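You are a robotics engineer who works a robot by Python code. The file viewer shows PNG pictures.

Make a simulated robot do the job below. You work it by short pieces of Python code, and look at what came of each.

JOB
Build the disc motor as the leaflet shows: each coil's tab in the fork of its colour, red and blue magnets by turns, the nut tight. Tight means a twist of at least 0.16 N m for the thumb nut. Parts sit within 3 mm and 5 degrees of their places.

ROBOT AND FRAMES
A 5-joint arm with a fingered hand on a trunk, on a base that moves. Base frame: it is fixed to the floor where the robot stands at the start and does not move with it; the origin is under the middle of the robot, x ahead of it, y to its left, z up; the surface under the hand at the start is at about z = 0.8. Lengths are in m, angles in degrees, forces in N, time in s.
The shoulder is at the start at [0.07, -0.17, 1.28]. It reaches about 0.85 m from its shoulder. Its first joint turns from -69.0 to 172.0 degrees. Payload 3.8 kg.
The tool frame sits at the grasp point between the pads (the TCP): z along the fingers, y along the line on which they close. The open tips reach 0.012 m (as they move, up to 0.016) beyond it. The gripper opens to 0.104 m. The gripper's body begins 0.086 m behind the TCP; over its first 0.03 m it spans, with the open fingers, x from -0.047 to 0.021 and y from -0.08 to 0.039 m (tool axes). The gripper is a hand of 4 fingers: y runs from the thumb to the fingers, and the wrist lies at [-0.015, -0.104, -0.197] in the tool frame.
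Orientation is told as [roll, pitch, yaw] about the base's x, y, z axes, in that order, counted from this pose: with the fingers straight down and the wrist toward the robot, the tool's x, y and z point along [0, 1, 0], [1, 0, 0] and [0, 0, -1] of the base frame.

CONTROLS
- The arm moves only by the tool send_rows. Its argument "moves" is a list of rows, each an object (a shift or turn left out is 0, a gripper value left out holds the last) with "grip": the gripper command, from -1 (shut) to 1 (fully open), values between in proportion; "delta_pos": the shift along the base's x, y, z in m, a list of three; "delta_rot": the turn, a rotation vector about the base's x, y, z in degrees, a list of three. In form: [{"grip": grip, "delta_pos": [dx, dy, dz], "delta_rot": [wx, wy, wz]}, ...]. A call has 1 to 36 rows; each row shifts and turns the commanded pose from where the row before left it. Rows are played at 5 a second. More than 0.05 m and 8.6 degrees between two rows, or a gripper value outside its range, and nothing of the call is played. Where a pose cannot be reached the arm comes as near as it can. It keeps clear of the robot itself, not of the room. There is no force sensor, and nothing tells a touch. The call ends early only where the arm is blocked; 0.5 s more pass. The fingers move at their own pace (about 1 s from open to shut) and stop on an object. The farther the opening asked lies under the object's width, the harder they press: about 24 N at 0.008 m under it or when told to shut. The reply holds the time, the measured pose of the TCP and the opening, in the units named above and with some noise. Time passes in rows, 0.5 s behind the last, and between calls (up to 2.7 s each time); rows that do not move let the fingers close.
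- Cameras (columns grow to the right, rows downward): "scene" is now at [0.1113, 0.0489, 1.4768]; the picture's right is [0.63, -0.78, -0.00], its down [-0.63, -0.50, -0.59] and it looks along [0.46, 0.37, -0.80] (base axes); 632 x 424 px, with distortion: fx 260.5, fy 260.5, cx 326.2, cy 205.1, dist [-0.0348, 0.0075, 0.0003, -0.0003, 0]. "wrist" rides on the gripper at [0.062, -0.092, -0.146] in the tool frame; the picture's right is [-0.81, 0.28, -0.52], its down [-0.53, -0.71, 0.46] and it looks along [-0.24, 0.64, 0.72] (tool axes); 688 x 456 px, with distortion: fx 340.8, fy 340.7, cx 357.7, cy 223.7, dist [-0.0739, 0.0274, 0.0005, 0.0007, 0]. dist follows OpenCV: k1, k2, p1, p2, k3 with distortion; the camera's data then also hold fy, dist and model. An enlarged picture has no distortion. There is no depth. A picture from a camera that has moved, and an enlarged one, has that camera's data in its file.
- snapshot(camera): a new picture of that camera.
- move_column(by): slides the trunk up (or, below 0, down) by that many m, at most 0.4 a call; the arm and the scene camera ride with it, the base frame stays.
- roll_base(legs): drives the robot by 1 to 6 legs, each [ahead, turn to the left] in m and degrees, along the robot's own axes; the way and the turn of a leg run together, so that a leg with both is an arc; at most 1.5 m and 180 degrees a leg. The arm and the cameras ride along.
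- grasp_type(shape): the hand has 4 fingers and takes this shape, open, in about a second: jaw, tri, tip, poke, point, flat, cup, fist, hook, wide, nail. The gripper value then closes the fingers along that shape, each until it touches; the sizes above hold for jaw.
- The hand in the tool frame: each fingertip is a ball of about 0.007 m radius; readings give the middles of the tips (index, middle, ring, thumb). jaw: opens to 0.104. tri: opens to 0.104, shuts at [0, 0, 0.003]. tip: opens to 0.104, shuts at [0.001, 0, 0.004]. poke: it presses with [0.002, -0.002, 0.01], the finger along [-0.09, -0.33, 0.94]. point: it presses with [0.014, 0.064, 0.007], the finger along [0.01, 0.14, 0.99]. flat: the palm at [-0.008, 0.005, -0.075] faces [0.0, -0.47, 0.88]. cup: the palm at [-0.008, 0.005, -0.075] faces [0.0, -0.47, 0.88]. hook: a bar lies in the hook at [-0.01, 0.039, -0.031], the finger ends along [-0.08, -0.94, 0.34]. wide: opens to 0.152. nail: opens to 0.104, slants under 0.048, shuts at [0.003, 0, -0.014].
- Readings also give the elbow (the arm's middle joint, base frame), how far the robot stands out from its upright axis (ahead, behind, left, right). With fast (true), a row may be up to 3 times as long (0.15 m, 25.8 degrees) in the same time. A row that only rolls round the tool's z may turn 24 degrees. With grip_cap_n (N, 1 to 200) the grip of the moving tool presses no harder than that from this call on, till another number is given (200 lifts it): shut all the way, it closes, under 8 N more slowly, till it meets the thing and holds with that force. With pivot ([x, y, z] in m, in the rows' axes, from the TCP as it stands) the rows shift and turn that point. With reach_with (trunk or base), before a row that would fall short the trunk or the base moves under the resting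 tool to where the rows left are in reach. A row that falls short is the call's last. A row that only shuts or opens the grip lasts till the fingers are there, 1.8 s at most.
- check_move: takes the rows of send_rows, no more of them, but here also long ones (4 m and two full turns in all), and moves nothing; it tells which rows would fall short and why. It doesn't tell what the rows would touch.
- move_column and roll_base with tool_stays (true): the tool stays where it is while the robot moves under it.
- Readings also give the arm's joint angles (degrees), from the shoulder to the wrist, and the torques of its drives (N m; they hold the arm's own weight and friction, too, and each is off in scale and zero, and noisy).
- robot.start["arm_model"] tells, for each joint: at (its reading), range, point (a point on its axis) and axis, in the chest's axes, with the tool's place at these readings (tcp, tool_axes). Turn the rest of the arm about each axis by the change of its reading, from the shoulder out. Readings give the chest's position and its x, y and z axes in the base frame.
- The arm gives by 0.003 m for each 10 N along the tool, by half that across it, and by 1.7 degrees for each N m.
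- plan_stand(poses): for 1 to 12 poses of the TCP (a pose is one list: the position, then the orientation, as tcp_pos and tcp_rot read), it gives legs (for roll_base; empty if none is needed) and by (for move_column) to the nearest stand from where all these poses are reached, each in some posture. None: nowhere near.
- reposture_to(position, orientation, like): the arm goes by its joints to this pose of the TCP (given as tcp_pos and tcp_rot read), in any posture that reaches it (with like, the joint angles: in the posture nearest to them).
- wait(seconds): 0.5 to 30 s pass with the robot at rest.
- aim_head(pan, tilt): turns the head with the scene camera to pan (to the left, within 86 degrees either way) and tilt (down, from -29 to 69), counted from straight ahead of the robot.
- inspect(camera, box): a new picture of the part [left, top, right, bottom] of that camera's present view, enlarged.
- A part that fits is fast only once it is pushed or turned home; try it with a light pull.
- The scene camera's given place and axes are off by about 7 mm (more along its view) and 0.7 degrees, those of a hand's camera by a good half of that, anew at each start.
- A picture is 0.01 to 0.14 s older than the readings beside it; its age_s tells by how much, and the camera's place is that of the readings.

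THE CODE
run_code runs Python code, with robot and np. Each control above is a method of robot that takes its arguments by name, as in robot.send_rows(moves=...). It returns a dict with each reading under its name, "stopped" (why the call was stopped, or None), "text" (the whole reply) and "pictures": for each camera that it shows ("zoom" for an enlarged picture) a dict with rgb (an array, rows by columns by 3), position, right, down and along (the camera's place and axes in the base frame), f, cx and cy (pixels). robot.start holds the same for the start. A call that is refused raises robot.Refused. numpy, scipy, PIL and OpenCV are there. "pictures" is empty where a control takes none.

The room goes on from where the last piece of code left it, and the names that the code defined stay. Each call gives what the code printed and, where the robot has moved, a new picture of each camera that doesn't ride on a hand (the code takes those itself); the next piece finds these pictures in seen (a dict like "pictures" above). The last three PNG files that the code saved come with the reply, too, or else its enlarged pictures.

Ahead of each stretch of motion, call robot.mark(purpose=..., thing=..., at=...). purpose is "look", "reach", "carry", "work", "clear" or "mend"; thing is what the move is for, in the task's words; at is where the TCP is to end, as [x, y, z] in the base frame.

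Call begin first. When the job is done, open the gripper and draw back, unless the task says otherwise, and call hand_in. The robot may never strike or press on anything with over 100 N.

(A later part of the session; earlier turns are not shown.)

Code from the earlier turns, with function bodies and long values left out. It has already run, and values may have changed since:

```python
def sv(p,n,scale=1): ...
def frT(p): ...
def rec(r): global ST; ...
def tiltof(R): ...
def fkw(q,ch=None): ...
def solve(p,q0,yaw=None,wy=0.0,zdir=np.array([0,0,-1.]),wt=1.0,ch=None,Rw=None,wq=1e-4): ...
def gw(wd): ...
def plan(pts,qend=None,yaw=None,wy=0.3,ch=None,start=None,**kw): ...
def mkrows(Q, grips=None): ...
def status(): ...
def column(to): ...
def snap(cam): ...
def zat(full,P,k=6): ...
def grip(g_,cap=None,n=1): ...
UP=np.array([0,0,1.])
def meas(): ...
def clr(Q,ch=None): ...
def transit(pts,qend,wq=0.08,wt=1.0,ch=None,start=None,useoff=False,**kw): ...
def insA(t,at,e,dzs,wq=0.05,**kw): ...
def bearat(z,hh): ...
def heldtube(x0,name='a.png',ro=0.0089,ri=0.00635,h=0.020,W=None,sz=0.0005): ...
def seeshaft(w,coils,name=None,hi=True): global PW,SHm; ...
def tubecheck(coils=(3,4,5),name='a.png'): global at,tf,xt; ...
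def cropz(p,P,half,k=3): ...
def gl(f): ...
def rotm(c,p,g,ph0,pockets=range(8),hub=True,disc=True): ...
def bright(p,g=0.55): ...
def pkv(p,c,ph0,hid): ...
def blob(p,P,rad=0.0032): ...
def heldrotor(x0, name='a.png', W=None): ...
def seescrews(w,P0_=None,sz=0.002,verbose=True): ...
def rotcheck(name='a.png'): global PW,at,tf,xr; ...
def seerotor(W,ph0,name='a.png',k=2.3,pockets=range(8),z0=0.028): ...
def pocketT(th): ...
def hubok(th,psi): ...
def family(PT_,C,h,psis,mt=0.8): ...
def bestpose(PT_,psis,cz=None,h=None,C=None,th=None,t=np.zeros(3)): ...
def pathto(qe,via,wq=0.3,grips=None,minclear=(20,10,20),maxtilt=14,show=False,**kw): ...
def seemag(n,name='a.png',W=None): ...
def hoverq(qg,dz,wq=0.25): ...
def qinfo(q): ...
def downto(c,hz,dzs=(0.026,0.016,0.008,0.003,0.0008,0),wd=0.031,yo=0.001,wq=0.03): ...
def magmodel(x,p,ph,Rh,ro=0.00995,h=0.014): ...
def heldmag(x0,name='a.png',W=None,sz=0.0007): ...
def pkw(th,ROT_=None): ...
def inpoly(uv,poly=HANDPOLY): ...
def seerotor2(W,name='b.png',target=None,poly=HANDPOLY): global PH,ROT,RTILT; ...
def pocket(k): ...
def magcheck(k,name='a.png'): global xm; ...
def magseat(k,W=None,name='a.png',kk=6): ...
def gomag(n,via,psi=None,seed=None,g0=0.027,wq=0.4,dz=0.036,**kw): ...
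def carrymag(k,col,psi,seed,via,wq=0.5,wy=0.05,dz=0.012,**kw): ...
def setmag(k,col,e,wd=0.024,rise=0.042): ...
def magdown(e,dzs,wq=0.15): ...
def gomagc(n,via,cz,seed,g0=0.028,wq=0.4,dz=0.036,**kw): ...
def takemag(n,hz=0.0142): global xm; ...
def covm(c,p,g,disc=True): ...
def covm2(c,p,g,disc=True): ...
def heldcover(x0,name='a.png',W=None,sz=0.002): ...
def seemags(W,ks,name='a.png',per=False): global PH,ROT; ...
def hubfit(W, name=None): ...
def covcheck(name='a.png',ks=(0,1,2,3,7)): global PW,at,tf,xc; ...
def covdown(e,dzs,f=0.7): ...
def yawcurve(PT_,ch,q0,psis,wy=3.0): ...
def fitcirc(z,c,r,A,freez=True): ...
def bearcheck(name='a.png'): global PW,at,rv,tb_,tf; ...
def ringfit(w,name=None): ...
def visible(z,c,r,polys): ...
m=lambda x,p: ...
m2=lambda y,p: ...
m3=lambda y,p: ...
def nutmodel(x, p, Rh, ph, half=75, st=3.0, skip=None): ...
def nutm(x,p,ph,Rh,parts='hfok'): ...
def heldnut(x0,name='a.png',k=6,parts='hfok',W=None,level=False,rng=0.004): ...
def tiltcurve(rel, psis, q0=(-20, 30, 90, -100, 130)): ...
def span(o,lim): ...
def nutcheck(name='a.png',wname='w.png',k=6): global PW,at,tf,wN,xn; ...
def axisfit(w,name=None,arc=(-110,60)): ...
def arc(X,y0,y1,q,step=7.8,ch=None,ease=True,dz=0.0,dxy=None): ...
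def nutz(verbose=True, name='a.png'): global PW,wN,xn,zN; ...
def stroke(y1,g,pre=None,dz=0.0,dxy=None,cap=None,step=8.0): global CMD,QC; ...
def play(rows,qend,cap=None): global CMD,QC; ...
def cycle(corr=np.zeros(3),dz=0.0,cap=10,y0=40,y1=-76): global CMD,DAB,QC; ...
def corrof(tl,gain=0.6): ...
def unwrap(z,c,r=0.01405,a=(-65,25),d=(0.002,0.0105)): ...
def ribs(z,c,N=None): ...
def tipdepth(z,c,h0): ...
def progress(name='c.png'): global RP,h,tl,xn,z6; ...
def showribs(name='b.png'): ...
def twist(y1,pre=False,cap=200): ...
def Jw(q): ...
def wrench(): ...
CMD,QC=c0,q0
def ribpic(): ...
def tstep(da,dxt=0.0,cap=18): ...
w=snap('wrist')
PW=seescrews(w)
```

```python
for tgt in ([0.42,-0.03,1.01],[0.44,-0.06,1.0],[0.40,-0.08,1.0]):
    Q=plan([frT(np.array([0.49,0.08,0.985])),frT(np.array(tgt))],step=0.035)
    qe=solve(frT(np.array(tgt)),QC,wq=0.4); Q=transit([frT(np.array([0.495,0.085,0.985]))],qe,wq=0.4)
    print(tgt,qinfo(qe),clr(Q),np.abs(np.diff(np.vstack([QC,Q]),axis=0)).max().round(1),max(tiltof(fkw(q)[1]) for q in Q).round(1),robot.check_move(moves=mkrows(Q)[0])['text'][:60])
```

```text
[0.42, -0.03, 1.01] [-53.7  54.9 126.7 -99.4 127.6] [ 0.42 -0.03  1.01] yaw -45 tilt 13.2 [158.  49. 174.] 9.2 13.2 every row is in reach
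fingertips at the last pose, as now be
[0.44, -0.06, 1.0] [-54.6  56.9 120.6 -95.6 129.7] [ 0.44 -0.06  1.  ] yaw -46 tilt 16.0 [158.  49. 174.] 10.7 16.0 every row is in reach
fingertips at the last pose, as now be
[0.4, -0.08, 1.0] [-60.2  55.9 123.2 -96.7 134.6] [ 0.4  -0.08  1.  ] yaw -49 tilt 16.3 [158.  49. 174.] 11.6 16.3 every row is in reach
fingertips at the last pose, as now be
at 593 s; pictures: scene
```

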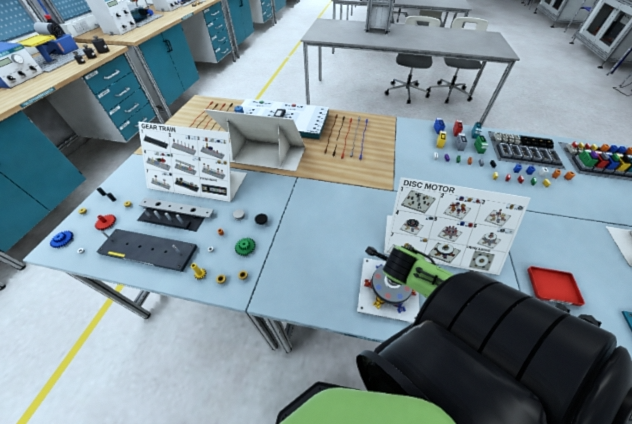

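```python
tgt=frT(np.array([0.42,-0.03,1.01])); qe=solve(tgt,QC,wq=0.4)
robot.mark(purpose='clear',thing='disc motor',at=tgt.tolist())
Q=pathto(qe,[[0.495,0.085,0.985]],wq=0.4,grips=(0.06,0.104),maxtilt=16,minclear=(30,30,50))
s=snap('scene'); sv(zat(s,PW+UP*0.04,6),'a.png',1.7); w=snap('wrist'); sv(w,'w.png',1.5); z=zat(w,PW+UP*0.04,2.6)
if z is not None: sv(z,'b.png',1.6)
```

```text
rows 8 clear [158.  49. 174.] max tilt 13.2
t=595.8 T [ 0.4196 -0.0308  1.0093] yaw -45.4 tilt 13.24 err mm [ 0.97 -1.07 -0.57] deg [-0.02 -0.18 -0.25] w 0.0984 q [-53.5  54.8 126.7 -99.6 127.7] cz 1.4733 tq [-2.57  7.43  3.52 -0.53  0.15] stopped None
at 596 s; pictures: scene, a.png, w.png
```

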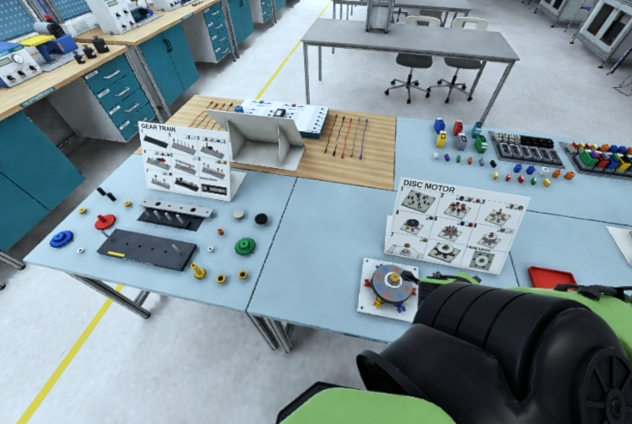

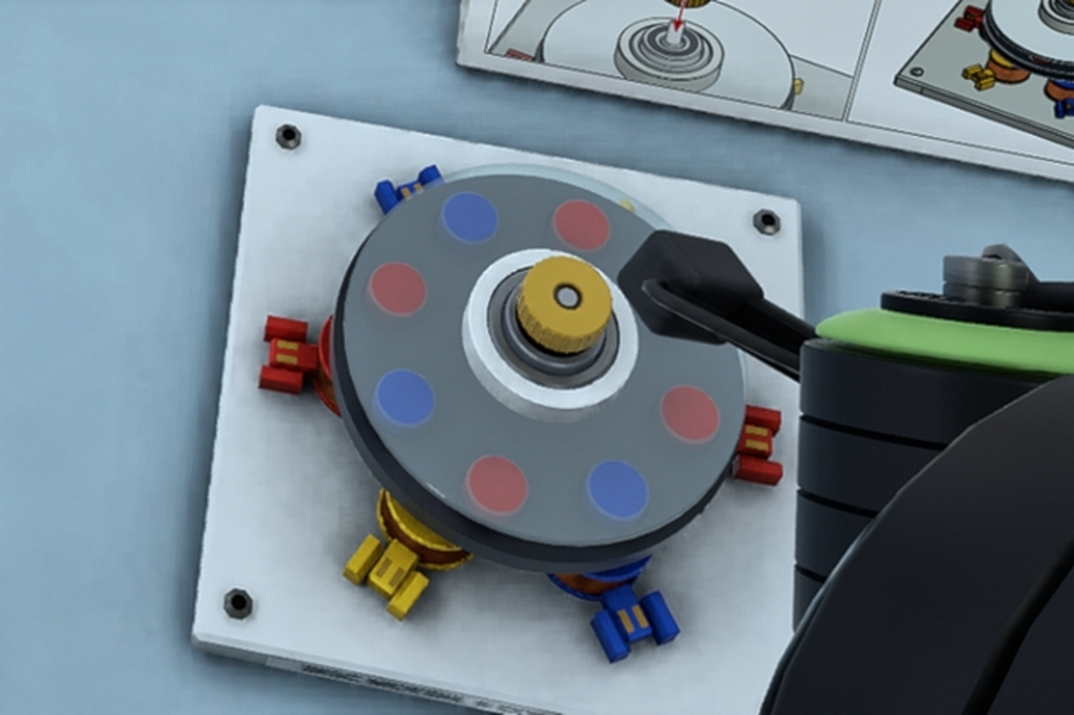

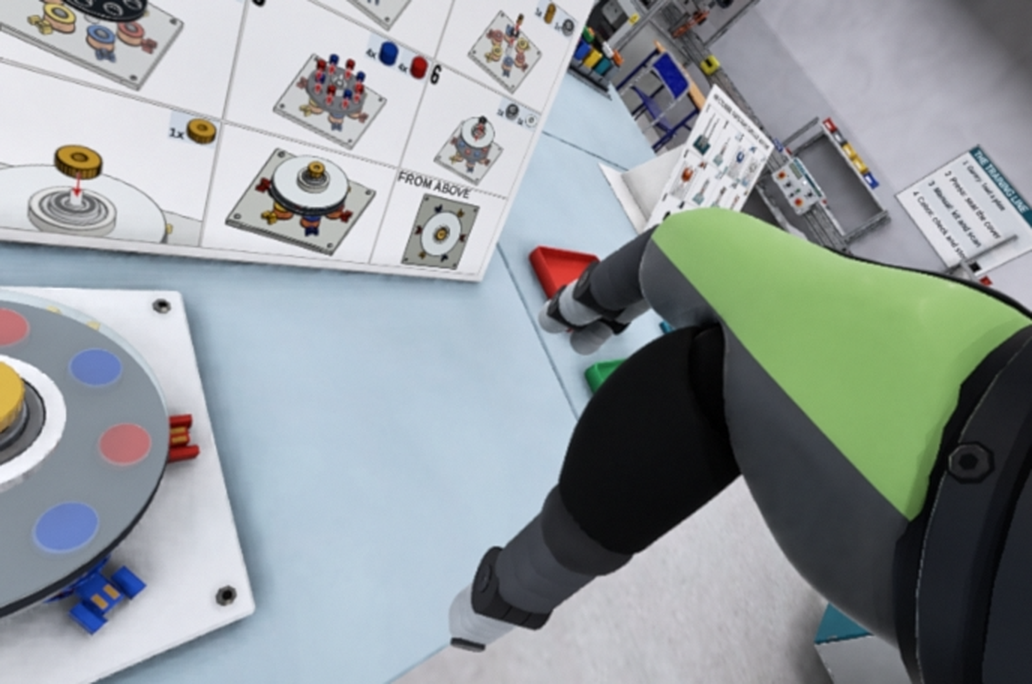

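Request:
hand_in()

```text
Handed in.
```

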